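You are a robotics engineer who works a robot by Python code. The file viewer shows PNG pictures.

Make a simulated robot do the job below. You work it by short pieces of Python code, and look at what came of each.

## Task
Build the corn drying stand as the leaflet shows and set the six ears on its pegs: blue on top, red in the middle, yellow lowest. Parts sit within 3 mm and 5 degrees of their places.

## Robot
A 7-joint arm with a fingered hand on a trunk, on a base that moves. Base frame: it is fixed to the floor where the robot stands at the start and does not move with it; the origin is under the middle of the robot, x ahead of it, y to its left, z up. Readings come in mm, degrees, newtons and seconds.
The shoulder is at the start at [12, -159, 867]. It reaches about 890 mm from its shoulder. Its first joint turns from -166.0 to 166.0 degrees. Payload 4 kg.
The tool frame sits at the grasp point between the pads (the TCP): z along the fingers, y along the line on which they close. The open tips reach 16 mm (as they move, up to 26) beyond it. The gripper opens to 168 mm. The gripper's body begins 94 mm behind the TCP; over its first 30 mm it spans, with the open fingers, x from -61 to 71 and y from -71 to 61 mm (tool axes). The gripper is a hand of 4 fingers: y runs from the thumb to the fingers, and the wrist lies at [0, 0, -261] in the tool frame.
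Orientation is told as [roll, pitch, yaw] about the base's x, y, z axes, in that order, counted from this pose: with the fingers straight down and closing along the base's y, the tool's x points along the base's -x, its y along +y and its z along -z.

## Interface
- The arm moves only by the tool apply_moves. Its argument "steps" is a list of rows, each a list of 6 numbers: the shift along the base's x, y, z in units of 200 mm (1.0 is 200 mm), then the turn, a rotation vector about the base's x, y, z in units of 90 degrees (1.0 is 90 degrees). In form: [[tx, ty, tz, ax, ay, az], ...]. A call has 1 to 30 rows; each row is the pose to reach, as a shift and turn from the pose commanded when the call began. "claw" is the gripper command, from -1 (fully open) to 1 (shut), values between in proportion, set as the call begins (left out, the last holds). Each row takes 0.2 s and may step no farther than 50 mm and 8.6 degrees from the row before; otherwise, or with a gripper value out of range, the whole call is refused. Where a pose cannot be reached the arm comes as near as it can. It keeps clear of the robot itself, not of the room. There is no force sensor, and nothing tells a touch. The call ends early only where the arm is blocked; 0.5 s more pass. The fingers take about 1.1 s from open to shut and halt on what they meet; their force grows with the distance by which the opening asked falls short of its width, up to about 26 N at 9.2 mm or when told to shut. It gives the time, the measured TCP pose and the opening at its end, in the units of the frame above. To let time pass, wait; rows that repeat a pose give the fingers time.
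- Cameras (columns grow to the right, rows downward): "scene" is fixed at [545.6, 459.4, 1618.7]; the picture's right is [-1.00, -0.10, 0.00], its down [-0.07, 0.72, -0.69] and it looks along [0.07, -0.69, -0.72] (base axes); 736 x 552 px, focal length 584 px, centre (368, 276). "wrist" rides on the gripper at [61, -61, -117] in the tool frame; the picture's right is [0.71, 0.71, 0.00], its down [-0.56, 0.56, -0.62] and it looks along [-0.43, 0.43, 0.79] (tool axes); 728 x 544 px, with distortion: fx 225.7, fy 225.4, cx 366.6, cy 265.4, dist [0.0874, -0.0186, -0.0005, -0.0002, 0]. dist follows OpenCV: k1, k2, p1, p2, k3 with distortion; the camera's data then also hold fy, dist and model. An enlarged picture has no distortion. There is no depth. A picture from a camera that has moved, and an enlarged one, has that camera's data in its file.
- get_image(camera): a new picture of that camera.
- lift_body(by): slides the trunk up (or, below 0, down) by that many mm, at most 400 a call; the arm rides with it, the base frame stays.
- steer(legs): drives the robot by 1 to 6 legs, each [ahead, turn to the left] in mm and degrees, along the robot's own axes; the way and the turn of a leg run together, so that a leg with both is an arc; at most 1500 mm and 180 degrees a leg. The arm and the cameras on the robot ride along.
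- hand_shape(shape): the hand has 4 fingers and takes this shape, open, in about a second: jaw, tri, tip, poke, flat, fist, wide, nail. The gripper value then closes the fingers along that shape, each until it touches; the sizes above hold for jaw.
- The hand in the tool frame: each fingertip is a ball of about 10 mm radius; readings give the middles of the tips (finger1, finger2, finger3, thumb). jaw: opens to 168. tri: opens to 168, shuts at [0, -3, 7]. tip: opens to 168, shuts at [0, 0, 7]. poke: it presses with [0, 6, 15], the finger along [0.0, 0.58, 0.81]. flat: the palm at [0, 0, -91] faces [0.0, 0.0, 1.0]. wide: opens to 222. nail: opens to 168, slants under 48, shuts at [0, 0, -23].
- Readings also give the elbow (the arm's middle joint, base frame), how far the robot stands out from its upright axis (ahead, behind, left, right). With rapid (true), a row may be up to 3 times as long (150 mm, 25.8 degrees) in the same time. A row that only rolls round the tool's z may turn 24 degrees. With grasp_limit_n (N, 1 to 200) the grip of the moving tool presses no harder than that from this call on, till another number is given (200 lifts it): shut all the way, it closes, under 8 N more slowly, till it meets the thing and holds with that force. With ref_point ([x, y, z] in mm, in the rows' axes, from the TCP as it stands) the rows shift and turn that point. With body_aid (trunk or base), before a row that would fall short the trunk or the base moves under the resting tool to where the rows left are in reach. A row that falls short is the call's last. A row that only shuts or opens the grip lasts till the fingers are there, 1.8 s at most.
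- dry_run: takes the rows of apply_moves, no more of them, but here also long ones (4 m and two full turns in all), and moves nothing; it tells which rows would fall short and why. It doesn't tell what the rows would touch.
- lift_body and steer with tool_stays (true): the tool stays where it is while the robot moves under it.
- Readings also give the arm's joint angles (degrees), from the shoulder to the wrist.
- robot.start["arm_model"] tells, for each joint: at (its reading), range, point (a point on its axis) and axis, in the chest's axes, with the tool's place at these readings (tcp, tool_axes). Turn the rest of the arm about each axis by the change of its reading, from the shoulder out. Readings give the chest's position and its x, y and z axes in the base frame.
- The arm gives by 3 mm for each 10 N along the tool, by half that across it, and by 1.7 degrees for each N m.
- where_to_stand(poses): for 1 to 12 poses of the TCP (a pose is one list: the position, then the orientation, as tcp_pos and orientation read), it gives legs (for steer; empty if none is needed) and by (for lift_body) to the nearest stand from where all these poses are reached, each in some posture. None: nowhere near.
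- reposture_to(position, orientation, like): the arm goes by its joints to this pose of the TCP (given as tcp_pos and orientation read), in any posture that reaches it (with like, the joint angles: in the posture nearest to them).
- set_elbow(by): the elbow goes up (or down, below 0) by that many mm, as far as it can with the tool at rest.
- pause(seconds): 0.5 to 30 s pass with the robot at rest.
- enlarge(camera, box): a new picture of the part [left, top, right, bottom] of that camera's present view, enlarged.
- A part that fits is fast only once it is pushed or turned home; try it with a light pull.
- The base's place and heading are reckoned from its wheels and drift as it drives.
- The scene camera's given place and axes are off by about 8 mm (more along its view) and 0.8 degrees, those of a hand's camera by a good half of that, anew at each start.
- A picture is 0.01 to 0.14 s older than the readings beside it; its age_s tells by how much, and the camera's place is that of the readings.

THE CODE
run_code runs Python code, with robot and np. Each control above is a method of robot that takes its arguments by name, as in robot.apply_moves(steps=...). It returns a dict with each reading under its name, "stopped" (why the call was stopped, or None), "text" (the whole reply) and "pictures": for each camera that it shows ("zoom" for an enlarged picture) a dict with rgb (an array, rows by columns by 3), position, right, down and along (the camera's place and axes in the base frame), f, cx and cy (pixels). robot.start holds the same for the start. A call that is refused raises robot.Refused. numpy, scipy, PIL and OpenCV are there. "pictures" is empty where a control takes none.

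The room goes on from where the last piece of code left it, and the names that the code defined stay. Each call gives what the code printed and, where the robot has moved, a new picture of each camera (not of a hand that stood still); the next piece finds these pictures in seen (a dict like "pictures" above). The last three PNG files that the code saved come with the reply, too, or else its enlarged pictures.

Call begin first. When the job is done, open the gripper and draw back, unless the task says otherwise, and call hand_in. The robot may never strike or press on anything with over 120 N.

Request:
begin()

```text
The code runs in /workdir/runs/start0.
t: 0.0
tcp_pos: [168.6, -423.0, 985.0]
orientation: [-0.1, 0.0, -0.1]
gripper_width: 168.1
shape: jaw
fingertips: [[93.2, -0.3, 7.0], [0.7, 93.2, 6.7], [-92.6, 0.0, 6.7], [-0.4, -93.4, 7.3]]
joint angles: [106.7, -40.4, -1.8, 91.9, -29.8, 89.9, -126.5]
elbow: [21.7, -183.3, 1210.2]
trunk travel left (down, up): [-430.0, 160.0]
robot x, y, heading: [-2.1, -1.4, 0.0]
stands out: [274.0, 255.0, 267.0, 528.0]
chest position: [-0.1, 0.4, 945.7]
chest axes: [[1.0, 0.0, 0.0], [0.0, 1.0, 0.0001], [0.0, -0.0001, 1.0]]
at 0 s; pictures: scene, wrist
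```

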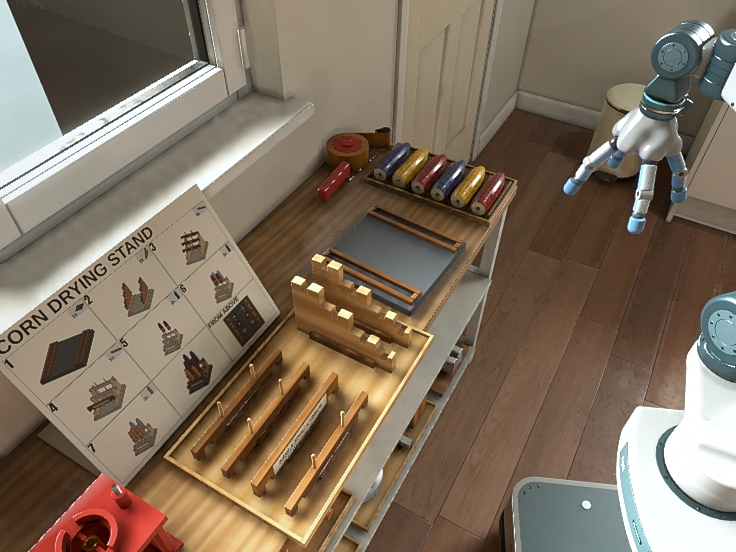

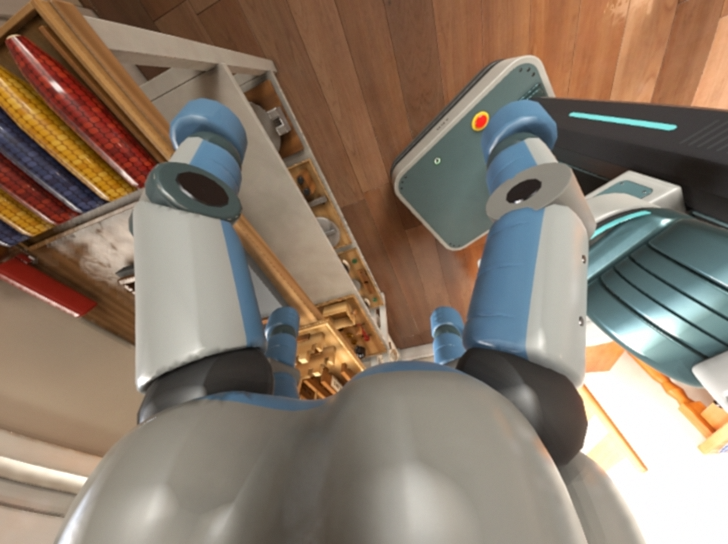

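```python
from PIL import Image
print(robot.start.keys())
print(robot.start["arm_model"])
def sv(p,name):
    Image.fromarray(p['rgb']).save(name)
r=robot.enlarge(camera="scene",box=[0,180,290,490])
print(r['text'])
print({k:v for k,v in r['pictures']['zoom'].items() if k!='rgb'}, r['pictures']['zoom']['rgb'].shape)
sv(r['pictures']['zoom'],'a.png')
r=robot.enlarge(camera="scene",box=[150,240,450,550])
sv(r['pictures']['zoom'],'b.png')
r=robot.enlarge(camera="scene",box=[300,120,530,330])
sv(r['pictures']['zoom'],'c.png')
```

```text
dict_keys(['stopped', 'text', 't', 'tcp_pos', 'orientation', 'gripper_width', 'shape', 'fingertips', 'joint angles', 'elbow', 'trunk travel left (down, up)', 'robot x, y, heading', 'stands out', 'chest position', 'chest axes', 'pictures', 'arm_model'])
{'at': [106.68, -40.36, -1.84, 91.92, -29.78, 89.92, -126.54], 'range': [[-164.0, 164.0], [-135.0, 135.0], [-84.0, 118.0], [2.0, 147.0], [-84.0, 84.0], [-115.0, 115.0], [-172.0, 172.0]], 'point': [[60.0, 0.1, -159.7], [12.4, -158.9, -79.7], [12.4, -158.9, 0.1], [23.5, -184.1, 263.4], [108.4, -377.9, 299.0], [168.6, -422.5, 298.9], [168.6, -422.4, 228.9]], 'axis': [[0.0, -0.0001, -1.0], [0.0, -0.0001, -1.0], [0.9158, 0.4015, -0.0001], [0.9158, 0.4015, -0.0001], [-0.0006, 0.0012, -1.0], [0.5954, 0.8034, 0.0006], [0.0005, 0.0004, -1.0]], 'slides': [False, False, False, False, False, False, False], 'tcp': [168.7, -422.4, 38.2], 'tool_axes': [[-1.0, 0.0, -0.0005], [0.0, 1.0, 0.0004], [0.0005, 0.0004, -1.0]]}
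1.78 times; it has an f, cx and cy of its own
{'position': array([ 545.6,  459.4, 1618.7]), 'right': array([-0.9952, -0.0983,  0.    ]), 'down': array([-0.0709,  0.717 , -0.6934]), 'along': array([ 0.0682, -0.6901, -0.7205]), 'f': 1039.7, 'cx': 655.3, 'cy': 170.9, 'age_s': 0.043} (552, 736, 3)
at 0 s; pictures: a.png, b.png, c.png
```

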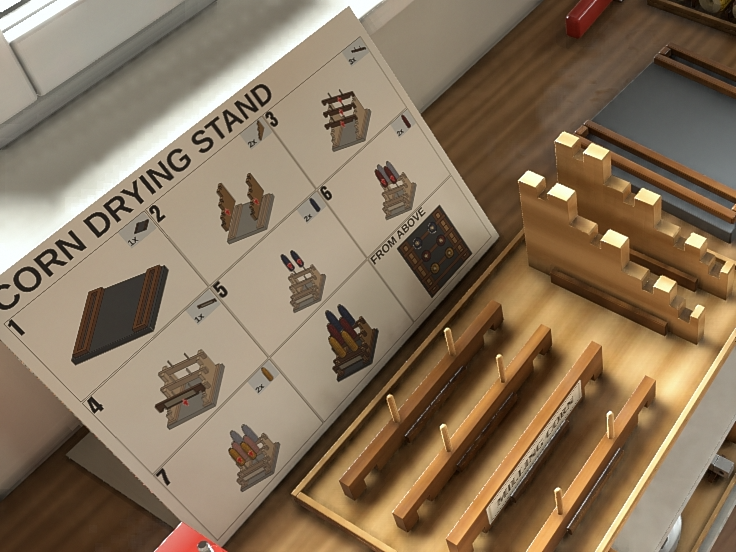

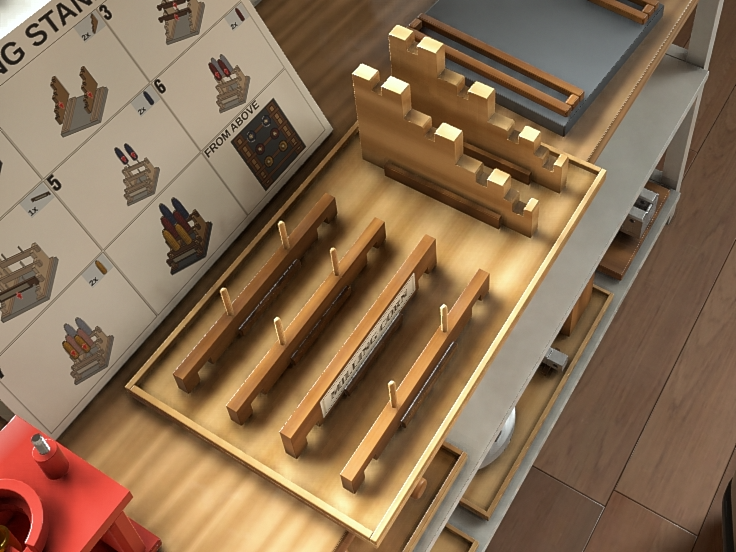

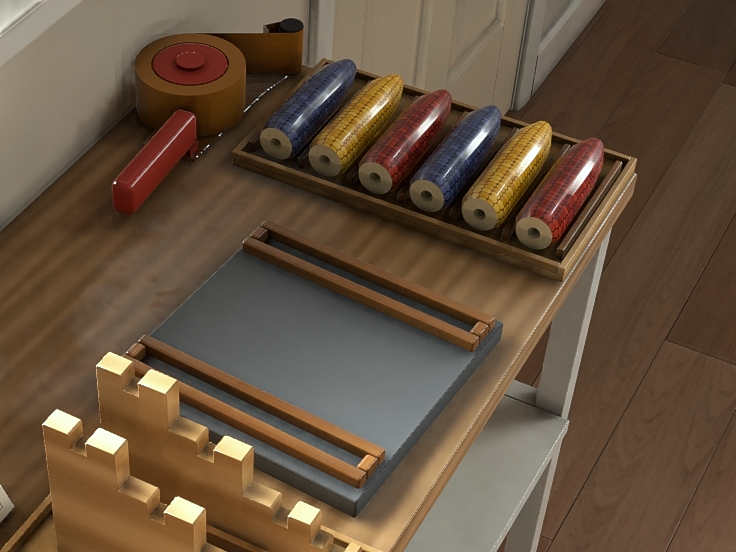

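```python
def zoom(cam,box,name=None):
    r=robot.enlarge(camera=cam,box=[int(b) for b in box])
    p=r['pictures']['zoom']
    if name: sv(p,name)
    return p
zoom('scene',[10,290,130,390],'a.png')
zoom('scene',[85,245,205,335],'b.png')
zoom('scene',[140,195,260,285],'c.png');
```

```text
at 0 s; pictures: a.png, b.png, c.png
```

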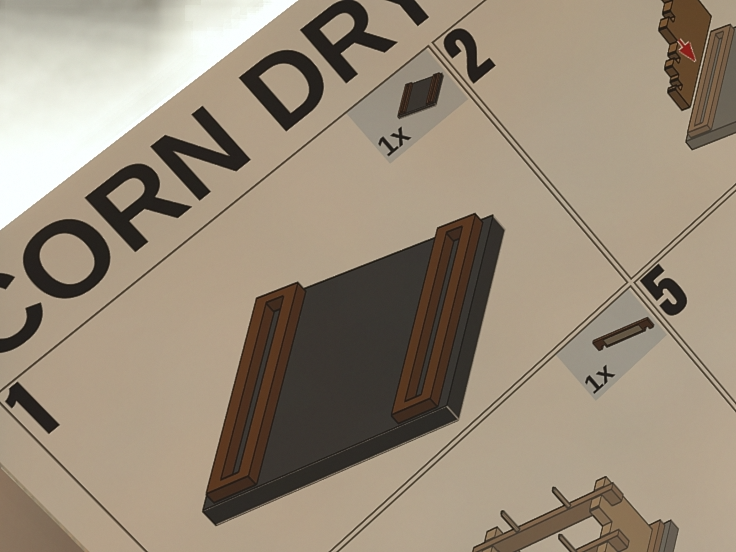

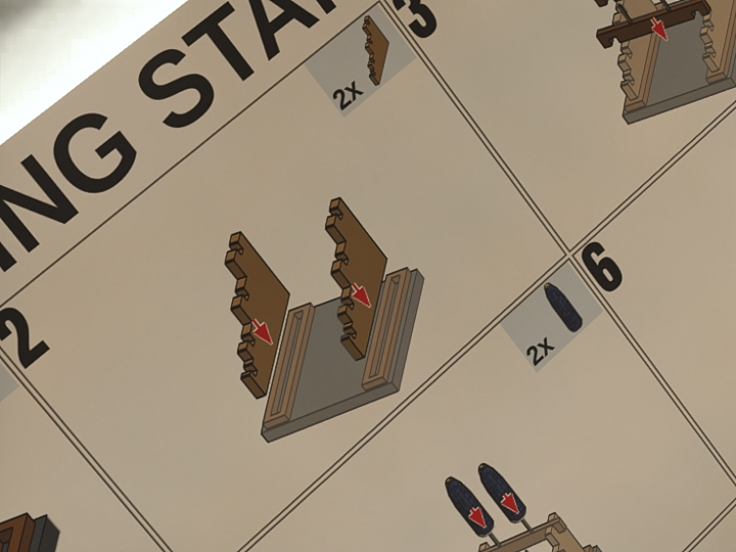

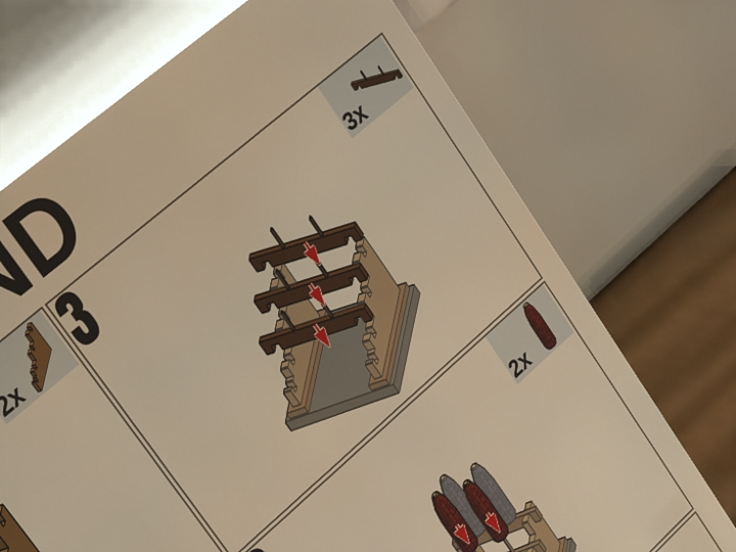

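```python
zoom('scene',[60,345,180,435],'a.png')
zoom('scene',[140,310,260,400],'b.png')
zoom('scene',[180,265,300,355],'c.png');
```

```text
at 0 s; pictures: a.png, b.png, c.png
```

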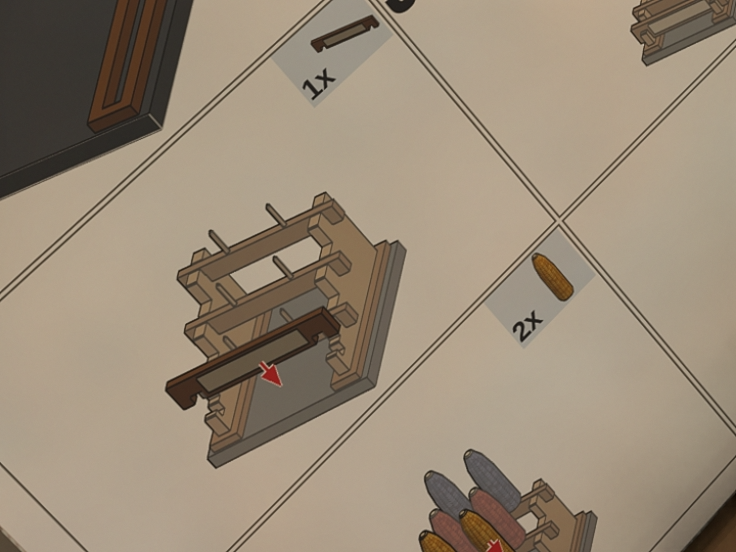

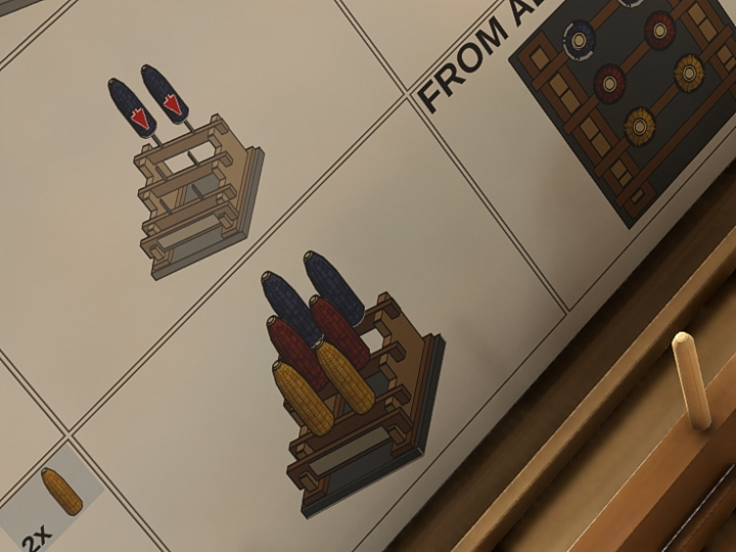

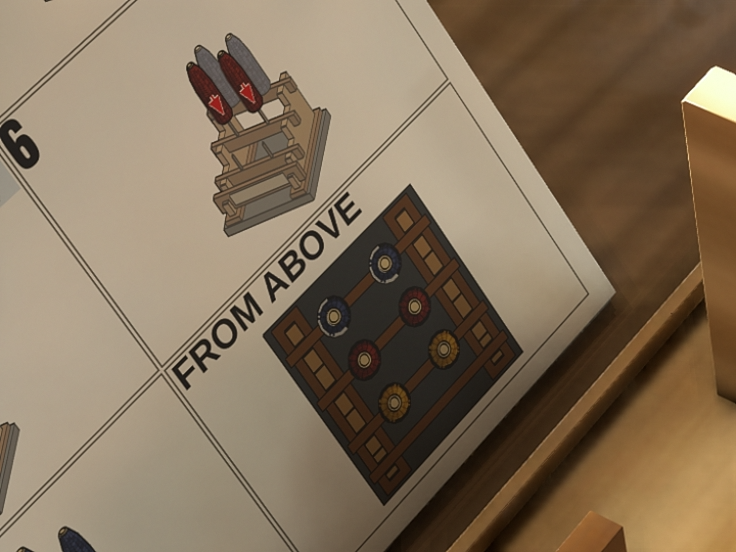

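```python
import cv2, pickle, os
from scipy.spatial.transform import Rotation as Rot
from scipy.optimize import least_squares
np.set_printoptions(precision=2,suppress=True,linewidth=160)
for c in ['scene','wrist']:
    print({k:v for k,v in robot.start['pictures'][c].items() if k!='rgb'})
print([m for m in dir(robot) if not m.startswith('_')])
zoom('scene',[280,245,430,385],'a.png')
zoom('scene',[185,340,385,525],'b.png')
zoom('scene',[360,135,525,230],'c.png');
```

```text
{'position': array([ 545.6,  459.4, 1618.7]), 'right': array([-1. , -0.1,  0. ]), 'down': array([-0.07,  0.72, -0.69]), 'along': array([ 0.07, -0.69, -0.72]), 'f': 583.9, 'cx': 368.0, 'cy': 276.0, 'age_s': 0.043}
{'position': array([ 106.4, -484.8, 1101.5]), 'right': array([-0.71,  0.71, -0.  ]), 'down': array([0.56, 0.56, 0.62]), 'along': array([ 0.44,  0.43, -0.79]), 'f': 225.7, 'cx': 366.6, 'cy': 265.4, 'fy': 225.4, 'dist': array([ 0.09, -0.02, -0.  , -0.  ,  0.  ]), 'model': 'radial', 'age_s': 0.025}
['Refused', 'start']
at 0 s; pictures: a.png, b.png, c.png
```

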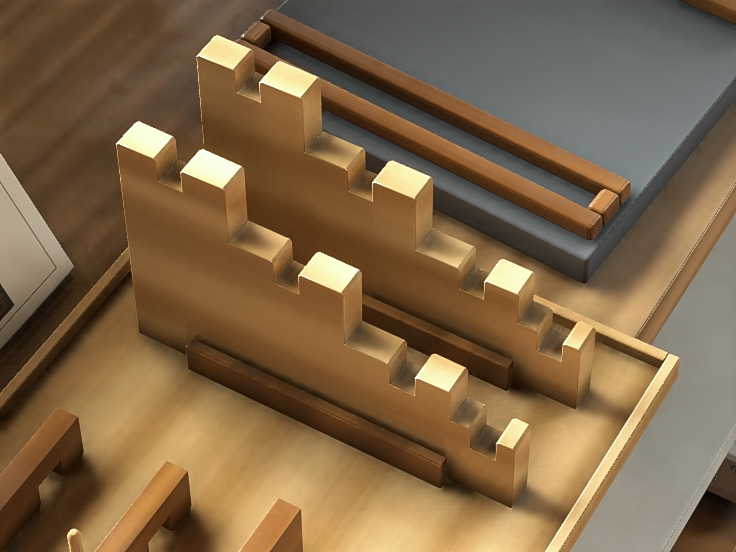

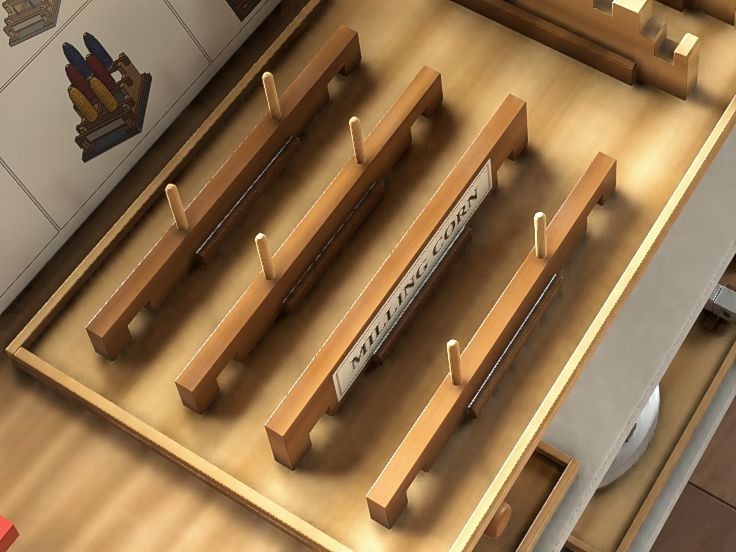

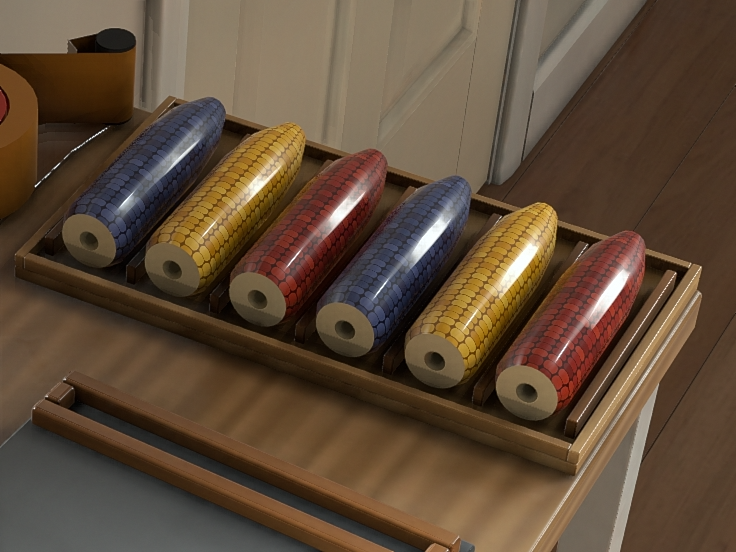

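```python
lib = r'''
import numpy as np, cv2, pickle, time
from PIL import Image
from scipy.spatial.transform import Rotation as Rot
from scipy.optimize import least_squares
R0=np.diag([-1.,1,-1])
def o2R(o): return Rot.from_euler('xyz',o,degrees=True).as_matrix()@R0
def R2o(R): return Rot.from_matrix(R@R0).as_euler('xyz',degrees=True)
def Rz(a): return Rot.from_euler('z',a,degrees=True).as_matrix()
def Ry(a): return Rot.from_euler('y',a,degrees=True).as_matrix()
def Rx(a): return Rot.from_euler('x',a,degrees=True).as_matrix()
def camR(p): return np.array([p['right'],p['down'],p['along']]).T
def pix2n(p,uv):
    uv=np.atleast_2d(np.array(uv,float))
    if p.get('dist') is not None:
        K=np.array([[p['f'],0,p['cx']],[0,p.get('fy',p['f']),p['cy']],[0,0,1]])
        n=cv2.undistortPointsIter(uv.reshape(-1,1,2),K,np.array(p['dist'],float),None,None,(3,50,1e-9)).reshape(-1,2)
    else:
        n=(uv-[p['cx'],p['cy']])/p['f']
    return np.c_[n,np.ones(len(n))]
def ray(p,uv):
    d=pix2n(p,uv)@camR(p).T
    return d/np.linalg.norm(d,axis=1)[:,None]
def onz(p,uv,z):
    d=ray(p,uv); o=np.array(p['position'])
    return o+d*((z-o[2])/d[:,2])[:,None]
def proj(p,X):
    X=np.atleast_2d(np.array(X,float))
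    c=(X-p['position'])@camR(p)
    if p.get('dist') is not None:
        K=np.array([[p['f'],0,p['cx']],[0,p.get('fy',p['f']),p['cy']],[0,0,1]])
        return cv2.projectPoints(c.reshape(-1,1,3),np.zeros(3),np.zeros(3),K,np.array(p['dist'],float))[0].reshape(-1,2)
    return c[:,:2]/c[:,2:]*p['f']+[p['cx'],p['cy']]
def tri(obs):
    A=np.zeros((3,3));b=np.zeros(3)
    for p,uv in obs:
        d=ray(p,uv)[0];M=np.eye(3)-np.outer(d,d);A+=M;b+=M@p['position']
    X=np.linalg.solve(A,b)
    return X,[np.linalg.norm(np.cross(X-p['position'],ray(p,uv)[0])) for p,uv in obs]
'''
open('lib.py','w').write(lib); exec(lib)
S0=robot.start['pictures']['scene']; W0=robot.start['pictures']['wrist']
zc=zoom('scene',[360,135,525,230])
print(tri([(zc,[636,236]),(W0,[12,38])]))
zb=zoom('scene',[150,240,450,550])
print(tri([(zb,[605,172]),(W0,[327,320])]))
for z in [780,820,860]:
    print(z)
    print(onz(S0,[[517,183],[432,335],[305,545],[164,457],[410,315],[467,246],[372,208]],z))
sv(zoom('wrist',[0,0,330,330]),'a.png')
```

```text
(array([ 334.58, -748.49,  763.93]), [np.float64(6.7971560879388235), np.float64(6.7971560879384105)])
(array([ 491.89, -234.53,  743.69]), [np.float64(2.2939816664094987), np.float64(2.2939816664095236)])
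780
[[ 305.75 -680.82  780.  ]
 [ 494.63 -207.29  780.  ]
 [ 660.86  177.8   780.  ]
 [ 898.78   70.73  780.  ]
 [ 536.72 -250.75  780.  ]
 [ 426.94 -451.22  780.  ]
 [ 636.9  -555.66  780.  ]]
820
[[ 317.19 -626.44  820.  ]
 [ 497.06 -175.49  820.  ]
 [ 655.36  191.23  820.  ]
 [ 881.94   89.27  820.  ]
 [ 537.14 -216.88  820.  ]
 [ 432.6  -407.79  820.  ]
 [ 632.54 -507.25  820.  ]]
860
[[ 328.63 -572.06  860.  ]
 [ 499.49 -143.7   860.  ]
 [ 649.86  204.66  860.  ]
 [ 865.09  107.81  860.  ]
 [ 537.57 -183.01  860.  ]
 [ 438.26 -364.36  860.  ]
 [ 628.19 -458.84  860.  ]]
at 0 s; pictures: a.png
```

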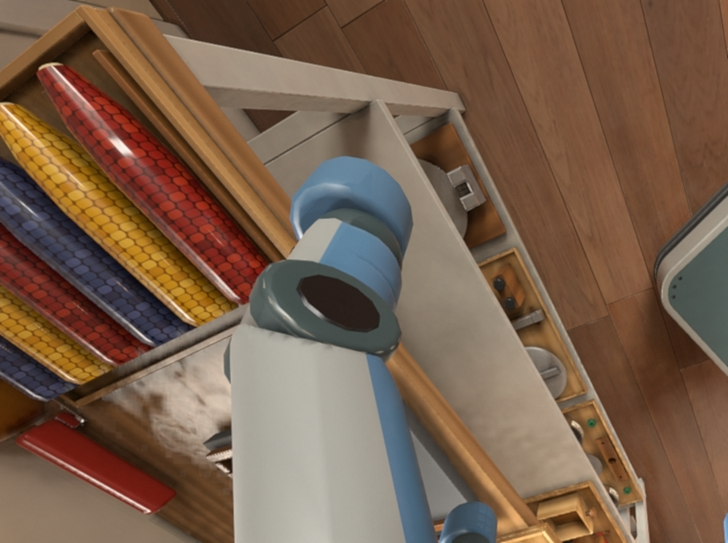

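```python
lib2 = r'''
class St: pass
st=St(); st.last=None; st.log=[]
def upd(r):
    if 'tcp_pos' in r:
        st.last=r; st.p=np.array(r['tcp_pos'],float); st.R=o2R(r['orientation'])
    return r
def brief(r):
    return 't=%.1f pos %s ori %s w %.1f stop=%s'%(r['t'],np.array(r['tcp_pos']),np.array(r['orientation']),r['gripper_width'],r['stopped'])
def mkrows(p0,Ra,p1,Rb,step=30,astep=6,ease=True):
    dp=np.array(p1,float)-p0; rv=Rot.from_matrix(Rb@Ra.T).as_rotvec(degrees=True)
    m=max(np.linalg.norm(dp)/step,np.linalg.norm(rv)/astep)
    n=max(1,int(np.ceil(m-1e-9)))
    if ease and n>=3:
        w=np.r_[0.35,0.7,np.ones(max(n-2,0)),0.7,0.35]; s=np.cumsum(w)/w.sum()
    else: s=np.arange(1,n+1)/n
    return [(p0+dp*k, Rot.from_rotvec(rv*k,degrees=True).as_matrix()@Ra) for k in s]
def torows(poses,p0,Ra):
    return [list(map(float,np.r_[(p-p0)/200,Rot.from_matrix(R@Ra.T).as_rotvec(degrees=True)/90])) for p,R in poses]
def run(poses,claw=None,verbose=True,**kw):
    r=None
    for i in range(0,len(poses),30):
        ch=poses[i:i+30]
        a=dict(steps=torows(ch,st.cp,st.cR),**kw)
        if claw is not None: a['claw']=float(claw)
        r=upd(robot.apply_moves(**a))
        st.cp,st.cR=ch[-1][0].copy(),ch[-1][1].copy()
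        e=st.p-st.cp; ea=Rot.from_matrix(st.R@st.cR.T).as_rotvec(degrees=True)
        if r['stopped'] or np.linalg.norm(e)>8:
            print('!!',r['text']); 
            if r['stopped']:
                st.cp,st.cR=st.p.copy(),st.R.copy()
            raise RuntimeError('move fell short')
    if verbose: print(brief(r),'err',e,ea)
    return r
def move(p=None,R=None,step=30,astep=6,claw=None,verbose=True,**kw):
    p=st.cp if p is None else np.array(p,float); R=st.cR if R is None else R
    return run(mkrows(st.cp,st.cR,p,R,step,astep),claw,verbose,**kw)
def dry(wps):
    ps=[];p0,Ra=st.cp,st.cR
    r=robot.dry_run(steps=torows([(np.array(p,float),R) for p,R in wps],p0,Ra))
    print(r['text']); return r
def sync(): st.cp,st.cR=st.p.copy(),st.R.copy()
def sv(p,name): Image.fromarray(p['rgb'] if isinstance(p,dict) else p).save(name)
def zoom(cam,box,name=None):
    r=robot.enlarge(camera=cam,box=[int(b) for b in box])
    p=r['pictures']['zoom']; p['cam']=cam; p['tcp']=(st.p.copy(),st.R.copy())
    if name: sv(p,name)
    return p
'''
open('lib2.py','w').write(lib2); exec(lib2)
upd(robot.start); sync()
dry([([330,-280,1030],o2R([0,0,0]))])
r=move([330,-280,1030],o2R([0,0,0]))
print(r['text']); print(r['pictures'].keys())
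```

```text
every row is in reach
fingertips at the last pose, as now bent (base frame): [[237.0, -280.0, 1022.0], [330.0, -186.0, 1023.0], [423.0, -279.0, 1023.0], [330.0, -372.0, 1022.0]]
t=2.4 pos [ 328.3 -278.1 1030. ] ori [-0.1  0.  -0.1] w 168.1 stop=None err [-1.7  1.9  0. ] [-0.1  0.  -0.1]
t: 2.4
tcp_pos: [328.3, -278.1, 1030.0]
orientation: [-0.1, 0.0, -0.1]
gripper_width: 168.1
shape: jaw
fingertips: [[93.2, -0.3, 7.0], [0.7, 93.2, 6.7], [-92.6, 0.0, 6.7], [-0.4, -93.4, 7.3]]
joint angles: [72.5, -43.8, -13.8, 94.8, -0.3, 99.0, -118.3]
elbow: [85.6, -144.7, 1210.3]
joints allow a turn about the tool's z of: [330.0, -60.0]
trunk travel left (down, up): [-430.0, 160.0]
robot x, y, heading: [-2.1, -1.4, 0.0]
stands out: [434.0, 255.0, 267.0, 383.0]
chest position: [0.0, 0.5, 945.9]
chest axes: [[1.0, 0.0, -0.0001], [0.0, 1.0, 0.0], [0.0001, 0.0, 1.0]]
dict_keys([])
at 2 s; pictures: scene, wrist
```

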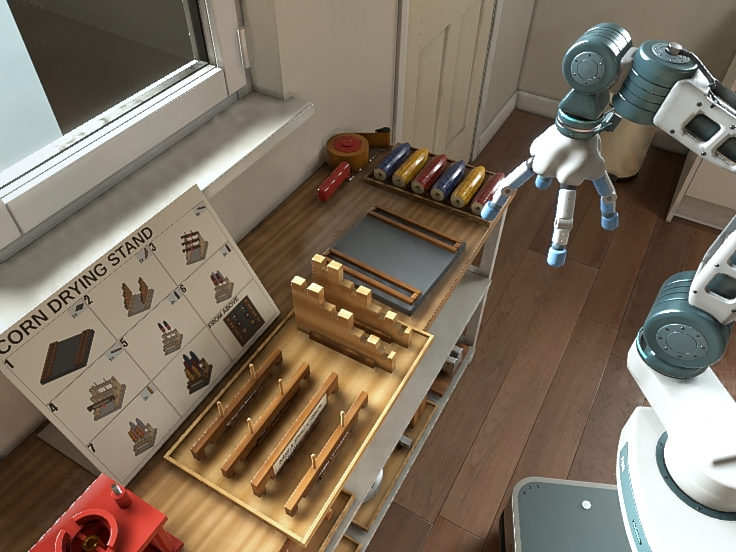

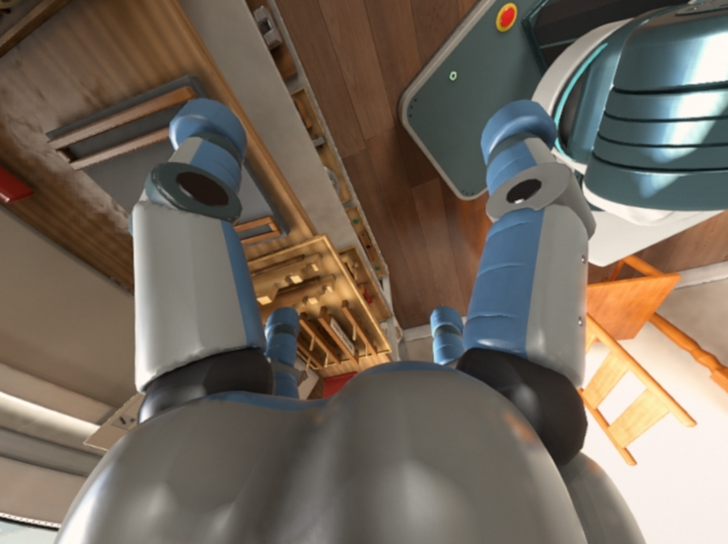

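```python
def grip(c,n=1,verbose=True,**kw):
    r=run([(st.cp,st.cR)]*n,claw=c,verbose=False,**kw)
    if verbose: print(brief(r),r['fingertips'])
    return r
def montage(ims,name,cols=2,scale=1):
    ims=[i['rgb'] if isinstance(i,dict) else i for i in ims]
    h=max(i.shape[0] for i in ims); w=max(i.shape[1] for i in ims)
    rows=(len(ims)+cols-1)//cols
    M=np.zeros((rows*h,cols*w,3),np.uint8)
    for k,i in enumerate(ims): M[k//cols*h:k//cols*h+i.shape[0],k%cols*w:k%cols*w+i.shape[1]]=i
    if scale!=1: M=cv2.resize(M,None,fx=scale,fy=scale,interpolation=cv2.INTER_AREA)
    sv(M,name)
ims=[];wi=[]
for sh in ['tip','tri','nail']:
    r=upd(robot.hand_shape(shape=sh)); print(sh,r['fingertips'],r['gripper_width'])
    for c in [0.0,0.4,0.7,1.0]:
        grip(c)
        if c in (0.4,):
            ims.append(zoom('scene',[460,110,680,275])); wi.append(robot.get_image(camera='wrist')['pictures']['wrist'])
    grip(-1)
montage(ims,'a.png'); montage(wi,'b.png')
```

```text
tip [[119.6, -0.2, -8.6], [0.7, 93.2, 6.7], [-120.6, 0.3, -9.2], [-0.4, -93.4, 7.3]] 168.1
t=5.3 pos [ 328.1 -278.5 1030. ] ori [-0.1  0.  -0.1] w 83.1 stop=None [[123.7, -0.3, -11.6], [0.1, 50.7, 6.1], [-123.5, 0.0, -12.2], [0.0, -51.2, 5.8]]
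t=6.7 pos [ 328.1 -278.5 1030. ] ori [-0.1  0.  -0.1] w 48.5 stop=None [[123.9, 0.1, -13.1], [0.4, 32.4, 5.4], [-123.8, 0.5, -13.1], [0.0, -33.9, 7.2]]
t=8.1 pos [ 328.1 -278.5 1030. ] ori [-0.1  0.  -0.1] w 24.0 stop=None [[123.9, 0.1, -13.1], [-0.7, 19.8, 6.0], [-123.8, 0.5, -13.1], [0.1, -21.0, 6.8]]
t=9.6 pos [ 328.1 -278.5 1030. ] ori [-0.1  0.  -0.1] w 0.0 stop=None [[118.6, 0.4, -7.8], [0.4, 6.8, 6.2], [-119.7, -0.6, -8.1], [0.1, -6.1, 5.3]]
t=10.4 pos [ 328.1 -278.5 1030. ] ori [-0.1  0.  -0.1] w 166.8 stop=None [[124.1, -0.5, -12.2], [-0.3, 90.9, 6.8], [-124.1, 0.4, -12.1], [0.4, -93.0, 7.0]]
tri [[94.6, 0.0, 6.2], [0.2, 92.8, 6.9], [-93.9, -0.1, 5.8], [0.3, -94.1, 5.2]] 166.9
t=13.4 pos [ 328.1 -278.5 1030. ] ori [-0.1  0.  -0.1] w 83.0 stop=None [[51.2, -0.1, 7.1], [0.6, 50.9, 6.2], [-50.9, 0.5, 7.5], [0.1, -51.2, 6.4]]
t=14.8 pos [ 328.1 -278.5 1030. ] ori [-0.1  0.  -0.1] w 49.2 stop=None [[32.9, 0.0, 6.3], [-0.4, 33.1, 6.4], [-32.7, 0.0, 6.3], [-0.8, -34.0, 6.5]]
t=16.1 pos [ 328.1 -278.5 1030. ] ori [-0.1  0.  -0.1] w 24.3 stop=None [[19.8, -0.2, 5.4], [-0.6, 18.8, 5.7], [-19.8, -1.0, 5.4], [-0.2, -21.0, 6.3]]
t=17.4 pos [ 328.1 -278.5 1030. ] ori [-0.1  0.  -0.1] w 0.1 stop=None [[10.9, 0.1, 7.7], [-0.2, 10.3, 8.0], [-11.2, -0.6, 8.0], [1.0, -9.1, 7.8]]
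t=18.4 pos [ 328.1 -278.5 1030. ] ori [-0.1  0.  -0.1] w 167.4 stop=None [[92.3, -0.1, 7.1], [0.3, 93.4, 6.6], [-93.2, 0.4, 7.4], [0.3, -93.2, 6.9]]
nail [[121.8, -0.4, -11.4], [0.3, 93.4, 6.6], [-121.9, 0.0, -11.4], [0.3, -93.2, 6.9]] 167.4
t=21.2 pos [ 328.1 -278.5 1030. ] ori [-0.1  0.  -0.1] w 82.7 stop=None [[124.5, -0.2, -12.5], [0.1, 50.3, 5.8], [-123.0, -0.5, -12.1], [0.3, -50.6, 6.6]]
t=22.6 pos [ 328.1 -278.5 1030. ] ori [-0.1  0.  -0.1] w 52.3 stop=None [[121.2, 0.7, -8.9], [-0.1, 31.3, -18.2], [-122.0, -0.1, -11.1], [0.0, -31.7, -19.6]]
t=23.6 pos [ 328.1 -278.5 1030. ] ori [-0.1  0.  -0.1] w 24.8 stop=None [[121.6, -0.4, -11.1], [0.5, 20.3, -24.5], [-122.0, -0.1, -11.1], [-0.3, -21.6, -24.7]]
t=25.1 pos [ 328.1 -278.5 1030. ] ori [-0.1  0.  -0.1] w 0.0 stop=None [[119.0, 0.1, -8.6], [-0.5, 6.1, -24.5], [-119.0, -0.1, -8.4], [0.1, -5.6, -24.5]]
t=26.1 pos [ 328.1 -278.5 1030. ] ori [-0.1  0.  -0.1] w 167.3 stop=None [[122.9, -0.1, -13.1], [-0.3, 91.4, 7.1], [-123.3, 0.4, -11.4], [0.3, -92.7, 7.2]]
at 26 s; pictures: scene, wrist, a.png, b.png
```

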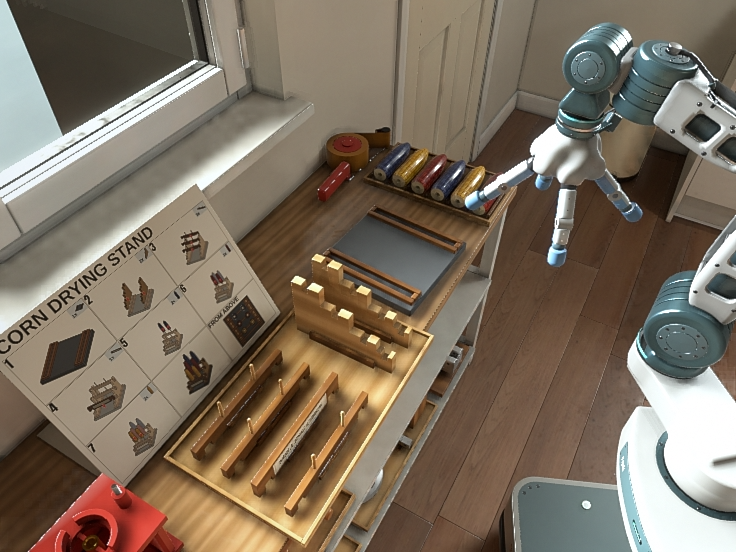

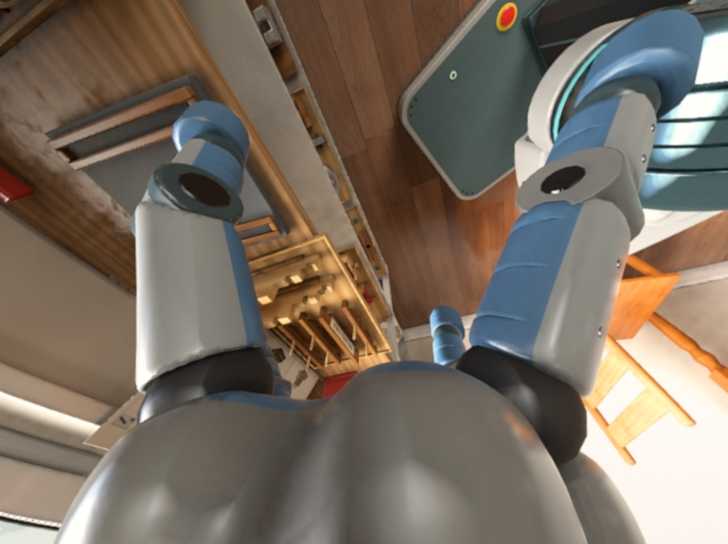

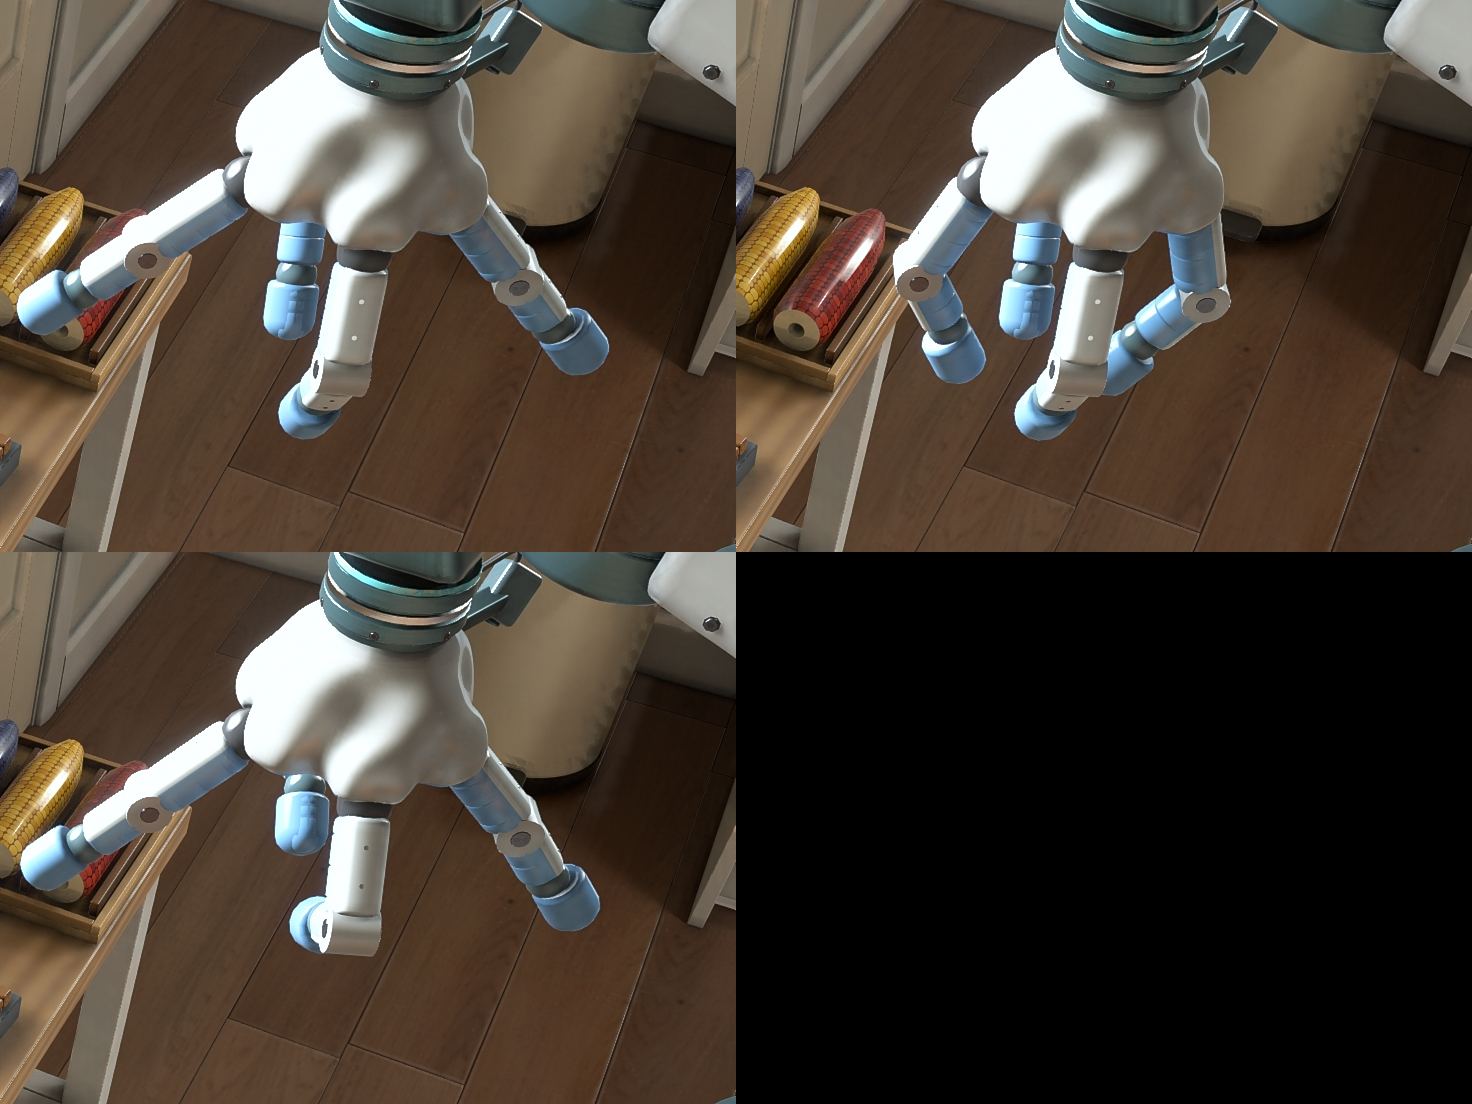

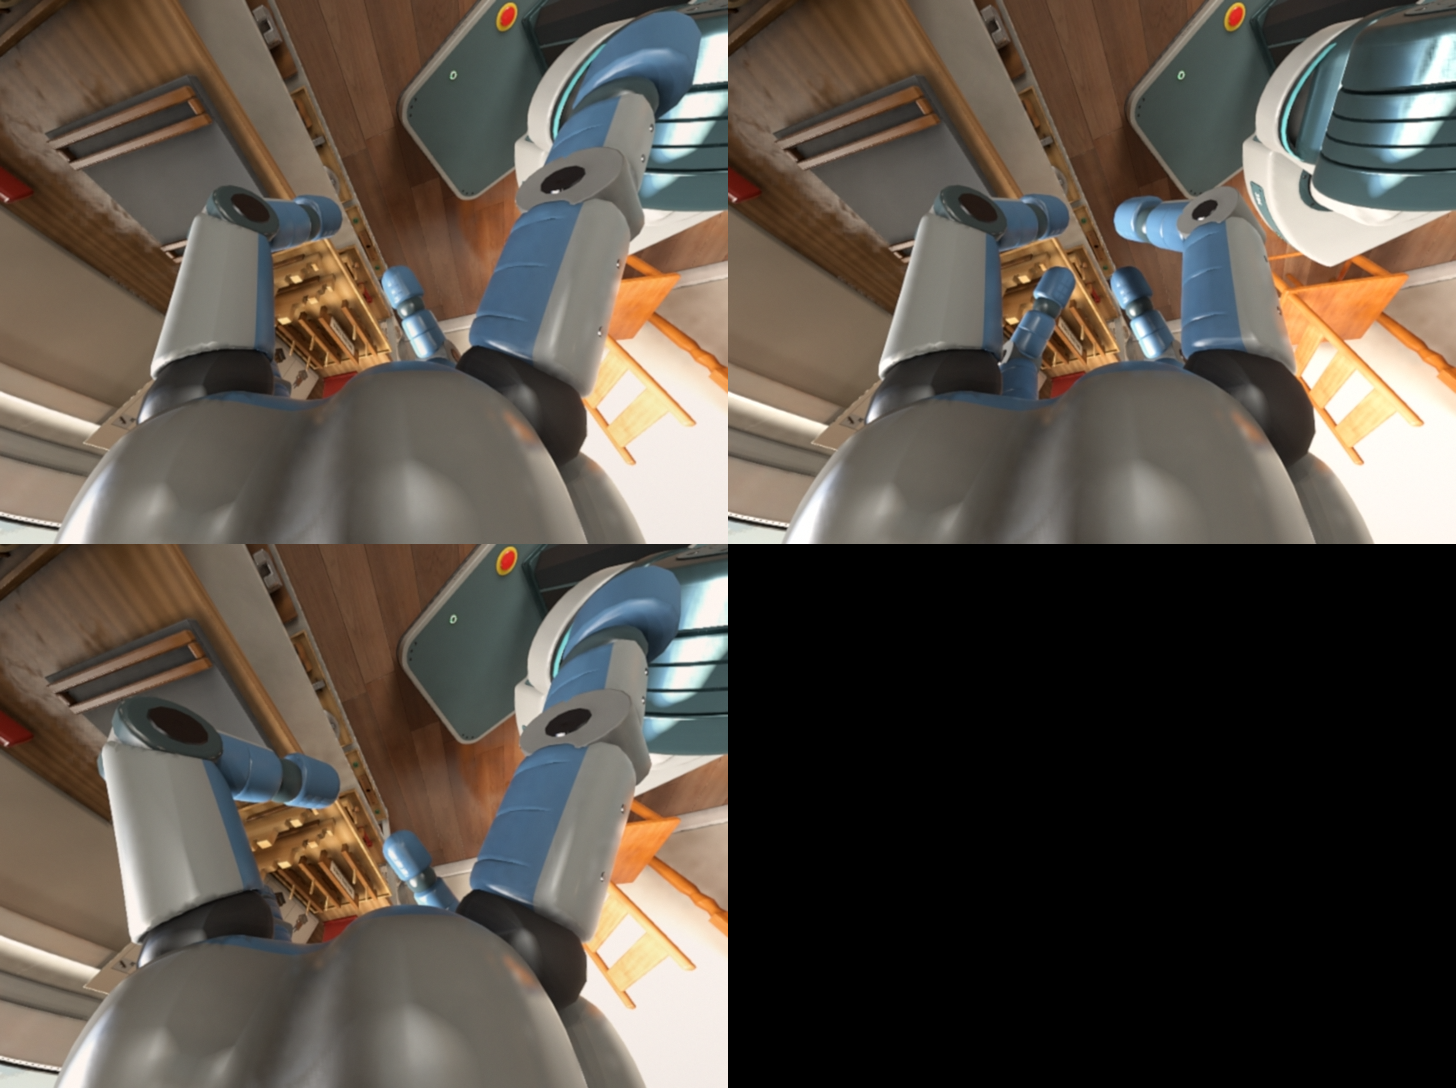

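```python
upd(robot.hand_shape(shape='tip')); grip(0.9)
zw=zoom('wrist',[30,50,300,270],'a.png')
zs=zoom('scene',[315,195,480,320],'b.png')
print({k:v for k,v in zw.items() if k!='rgb'})
B=onz(zc,[[90,240],[173,270],[257,299],[343,328],[434,360],[527,392]],755)
print(B,np.linalg.norm(np.diff(B,axis=0),axis=1))
print(onz(zc,[[214,103],[636,236]],755))
d=np.linalg.norm(B[3]-zc['position']); print(d/zc['f'])
```

```text
t=29.9 pos [ 328.1 -278.5 1030. ] ori [-0.1  0.  -0.1] w 8.3 stop=None [[122.9, -0.1, -13.1], [0.3, 13.9, 7.1], [-124.4, 0.1, -13.2], [-0.2, -13.9, 7.2]]
{'position': array([ 266.5, -339. , 1146.5]), 'right': array([-0.71,  0.71,  0.  ]), 'down': array([0.56, 0.56, 0.61]), 'along': array([ 0.43,  0.44, -0.79]), 'f': 591.0, 'cx': 847.1, 'cy': 530.7, 'age_s': 0.019, 'cam': 'wrist', 'tcp': (array([ 328.1, -278.5, 1030. ]), array([[-1.,  0., -0.],
       [ 0.,  1., -0.],
       [ 0., -0., -1.]]))}
[[ 631.68 -716.74  755.  ]
 [ 584.33 -694.01  755.  ]
 [ 537.7  -672.79  755.  ]
 [ 491.17 -652.2   755.  ]
 [ 443.18 -629.86  755.  ]
 [ 395.44 -608.23  755.  ]] [52.53 51.23 50.88 52.93 52.42]
[[ 570.34 -857.87  755.  ]
 [ 331.08 -750.14  755.  ]]
0.5408723817858638
at 30 s; pictures: scene, wrist, a.png, b.png
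```

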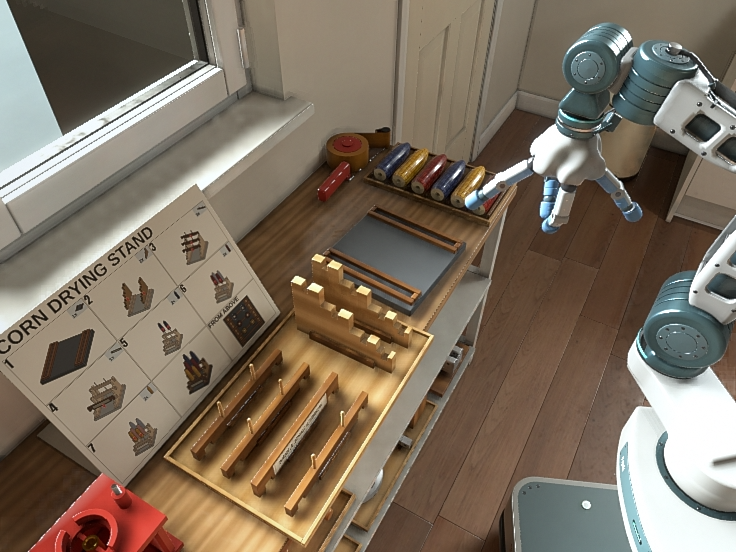

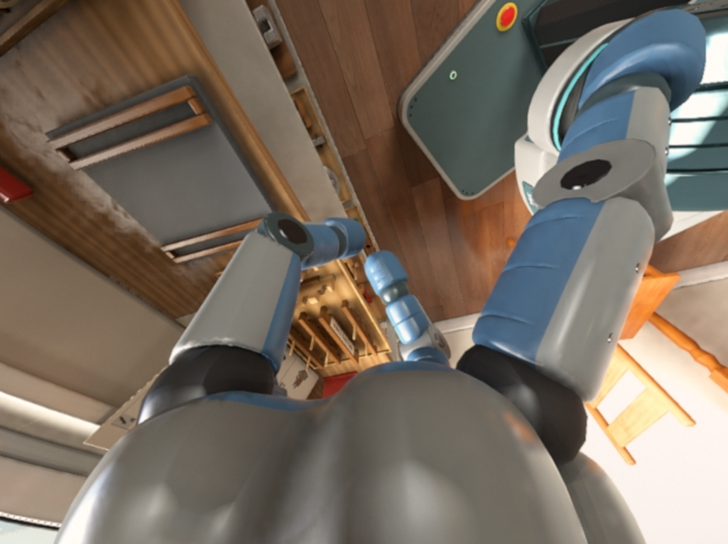

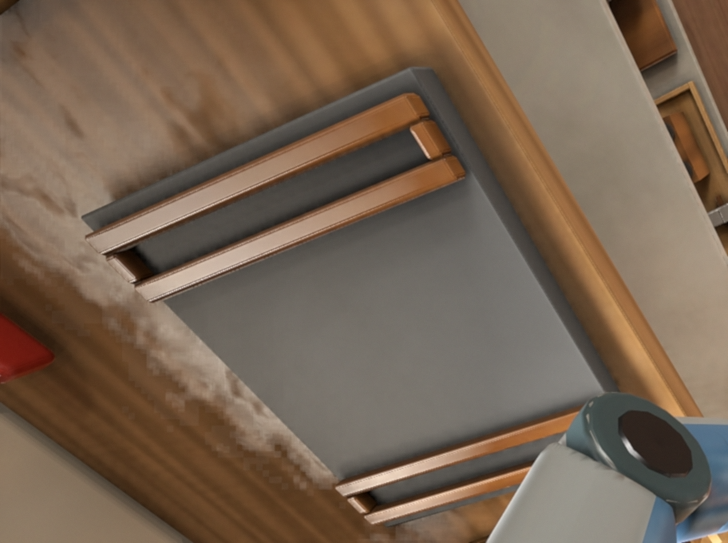

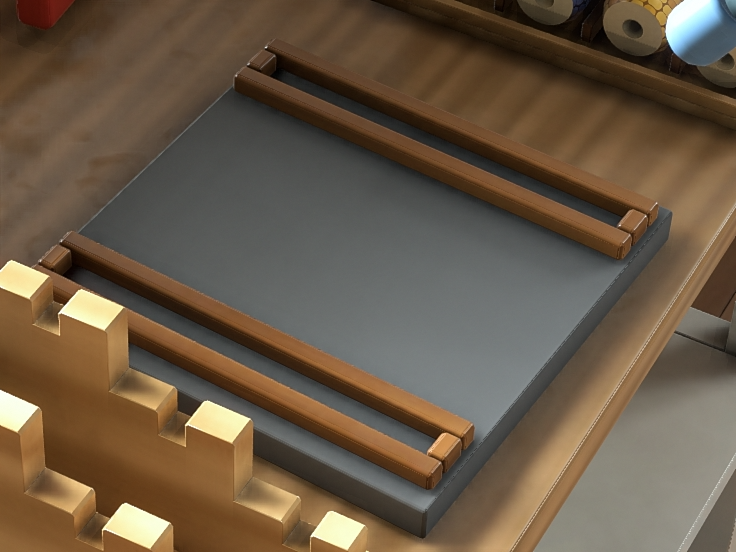

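```python
r=upd(robot.steer(legs=[[0,-23.5],[190,0]])); print(r['text']); sync()
```

```text
t: 33.0
tcp_pos: [371.5, -464.7, 1030.1]
orientation: [0.0, 0.0, -23.4]
gripper_width: 8.1
shape: tip
fingertips: [[122.9, -0.1, -13.1], [0.3, 13.9, 7.1], [-124.4, 0.1, -13.2], [-0.2, -13.9, 7.2]]
joint angles: [72.5, -43.9, -13.7, 94.7, 0.3, 99.0, -119.0]
elbow: [199.4, -244.9, 1208.6]
trunk travel left (down, up): [-431.0, 159.0]
robot x, y, heading: [182.2, -78.5, -23.6]
stands out: [467.0, 256.0, 267.0, 363.0]
chest position: [181.9, -79.5, 945.6]
chest axes: [[0.9177, -0.3973, 0.0001], [0.3973, 0.9177, 0.0001], [-0.0001, 0.0, 1.0]]
at 33 s; pictures: scene, wrist
```

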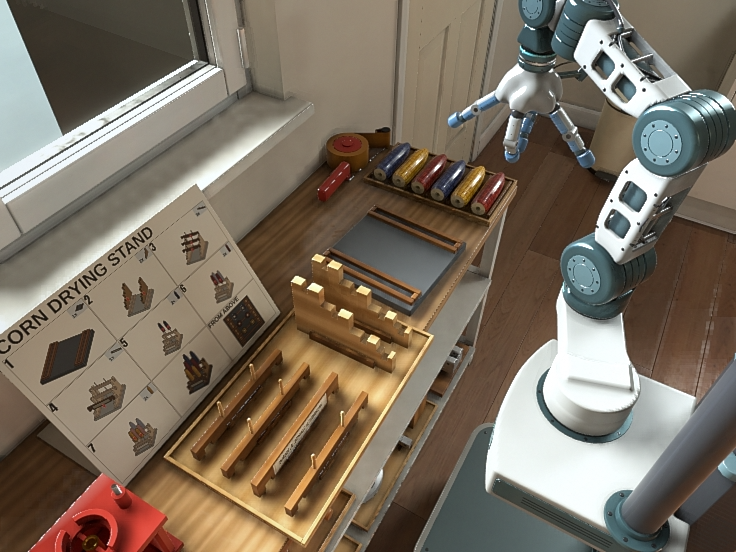

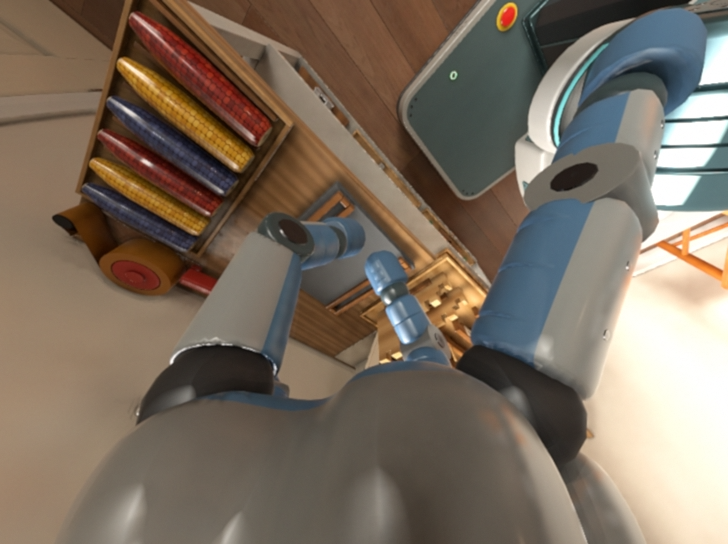

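```python
PSI=-23.5
def T(u,v,z): return Rz(PSI)@np.array([u,v,z],float)
def iT(X): return np.array(X,float)@Rz(PSI)
def down(yaw): return Rz(PSI+yaw)@R0
print('leaflet bottom',iT(onz(S0,[[280,315],[125,490]],730)))
print('tray',iT(onz(S0,[[432,335],[305,545],[164,457]],745)))
print('tape',iT(onz(S0,[[325,197],[345,150],[385,132]],770)))
print('red machine',iT(onz(S0,[[104,475],[168,518]],830)))
print('base',iT(onz(zs,[[425,512],[670,211]],745)))
print('hand',iT(st.p))
upd(robot.hand_shape(shape='jaw')); grip(0.8)
dry([(T(640,-160,1000),down(-45)),(T(640,-160,930),down(-45)),(T(780,-160,930),down(-45)),(T(700,-80,970),down(45)),(T(700,-240,970),down(-135)),(T(700,100,1000),down(-45)),(T(780,280,960),down(-45)),(T(700,340,960),down(45))]);
```

```text
leaflet bottom [[833.96  70.68 730.  ]
 [839.29 481.68 730.  ]]
tray [[545.4  -19.23 745.  ]
 [544.25 417.71 745.  ]
 [816.01 414.26 745.  ]]
tape [[ 925.94 -248.11  770.  ]
 [ 982.97 -434.93  770.  ]
 [ 933.16 -558.19  770.  ]]
red machine [[822.49 497.88 830.  ]
 [701.75 499.51 830.  ]]
base [[ 607.57  -52.99  745.  ]
 [ 588.16 -288.81  745.  ]]
hand [ 525.99 -278.02 1030.1 ]
t=36.9 pos [ 371.4 -464.6 1030.1] ori [  0.    0.  -23.4] w 17.4 stop=None [[10.9, 0.1, 2.4], [0.1, 11.3, 3.6], [-10.8, 0.2, 2.7], [-0.2, -11.3, 3.8]]
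every row is in reach
fingertips at the last pose, as now bent (base frame): [[768.0, 28.0, 957.0], [774.0, 43.0, 956.0], [788.0, 36.0, 956.0], [782.0, 22.0, 955.0]]
at 37 s; pictures: scene, wrist
```

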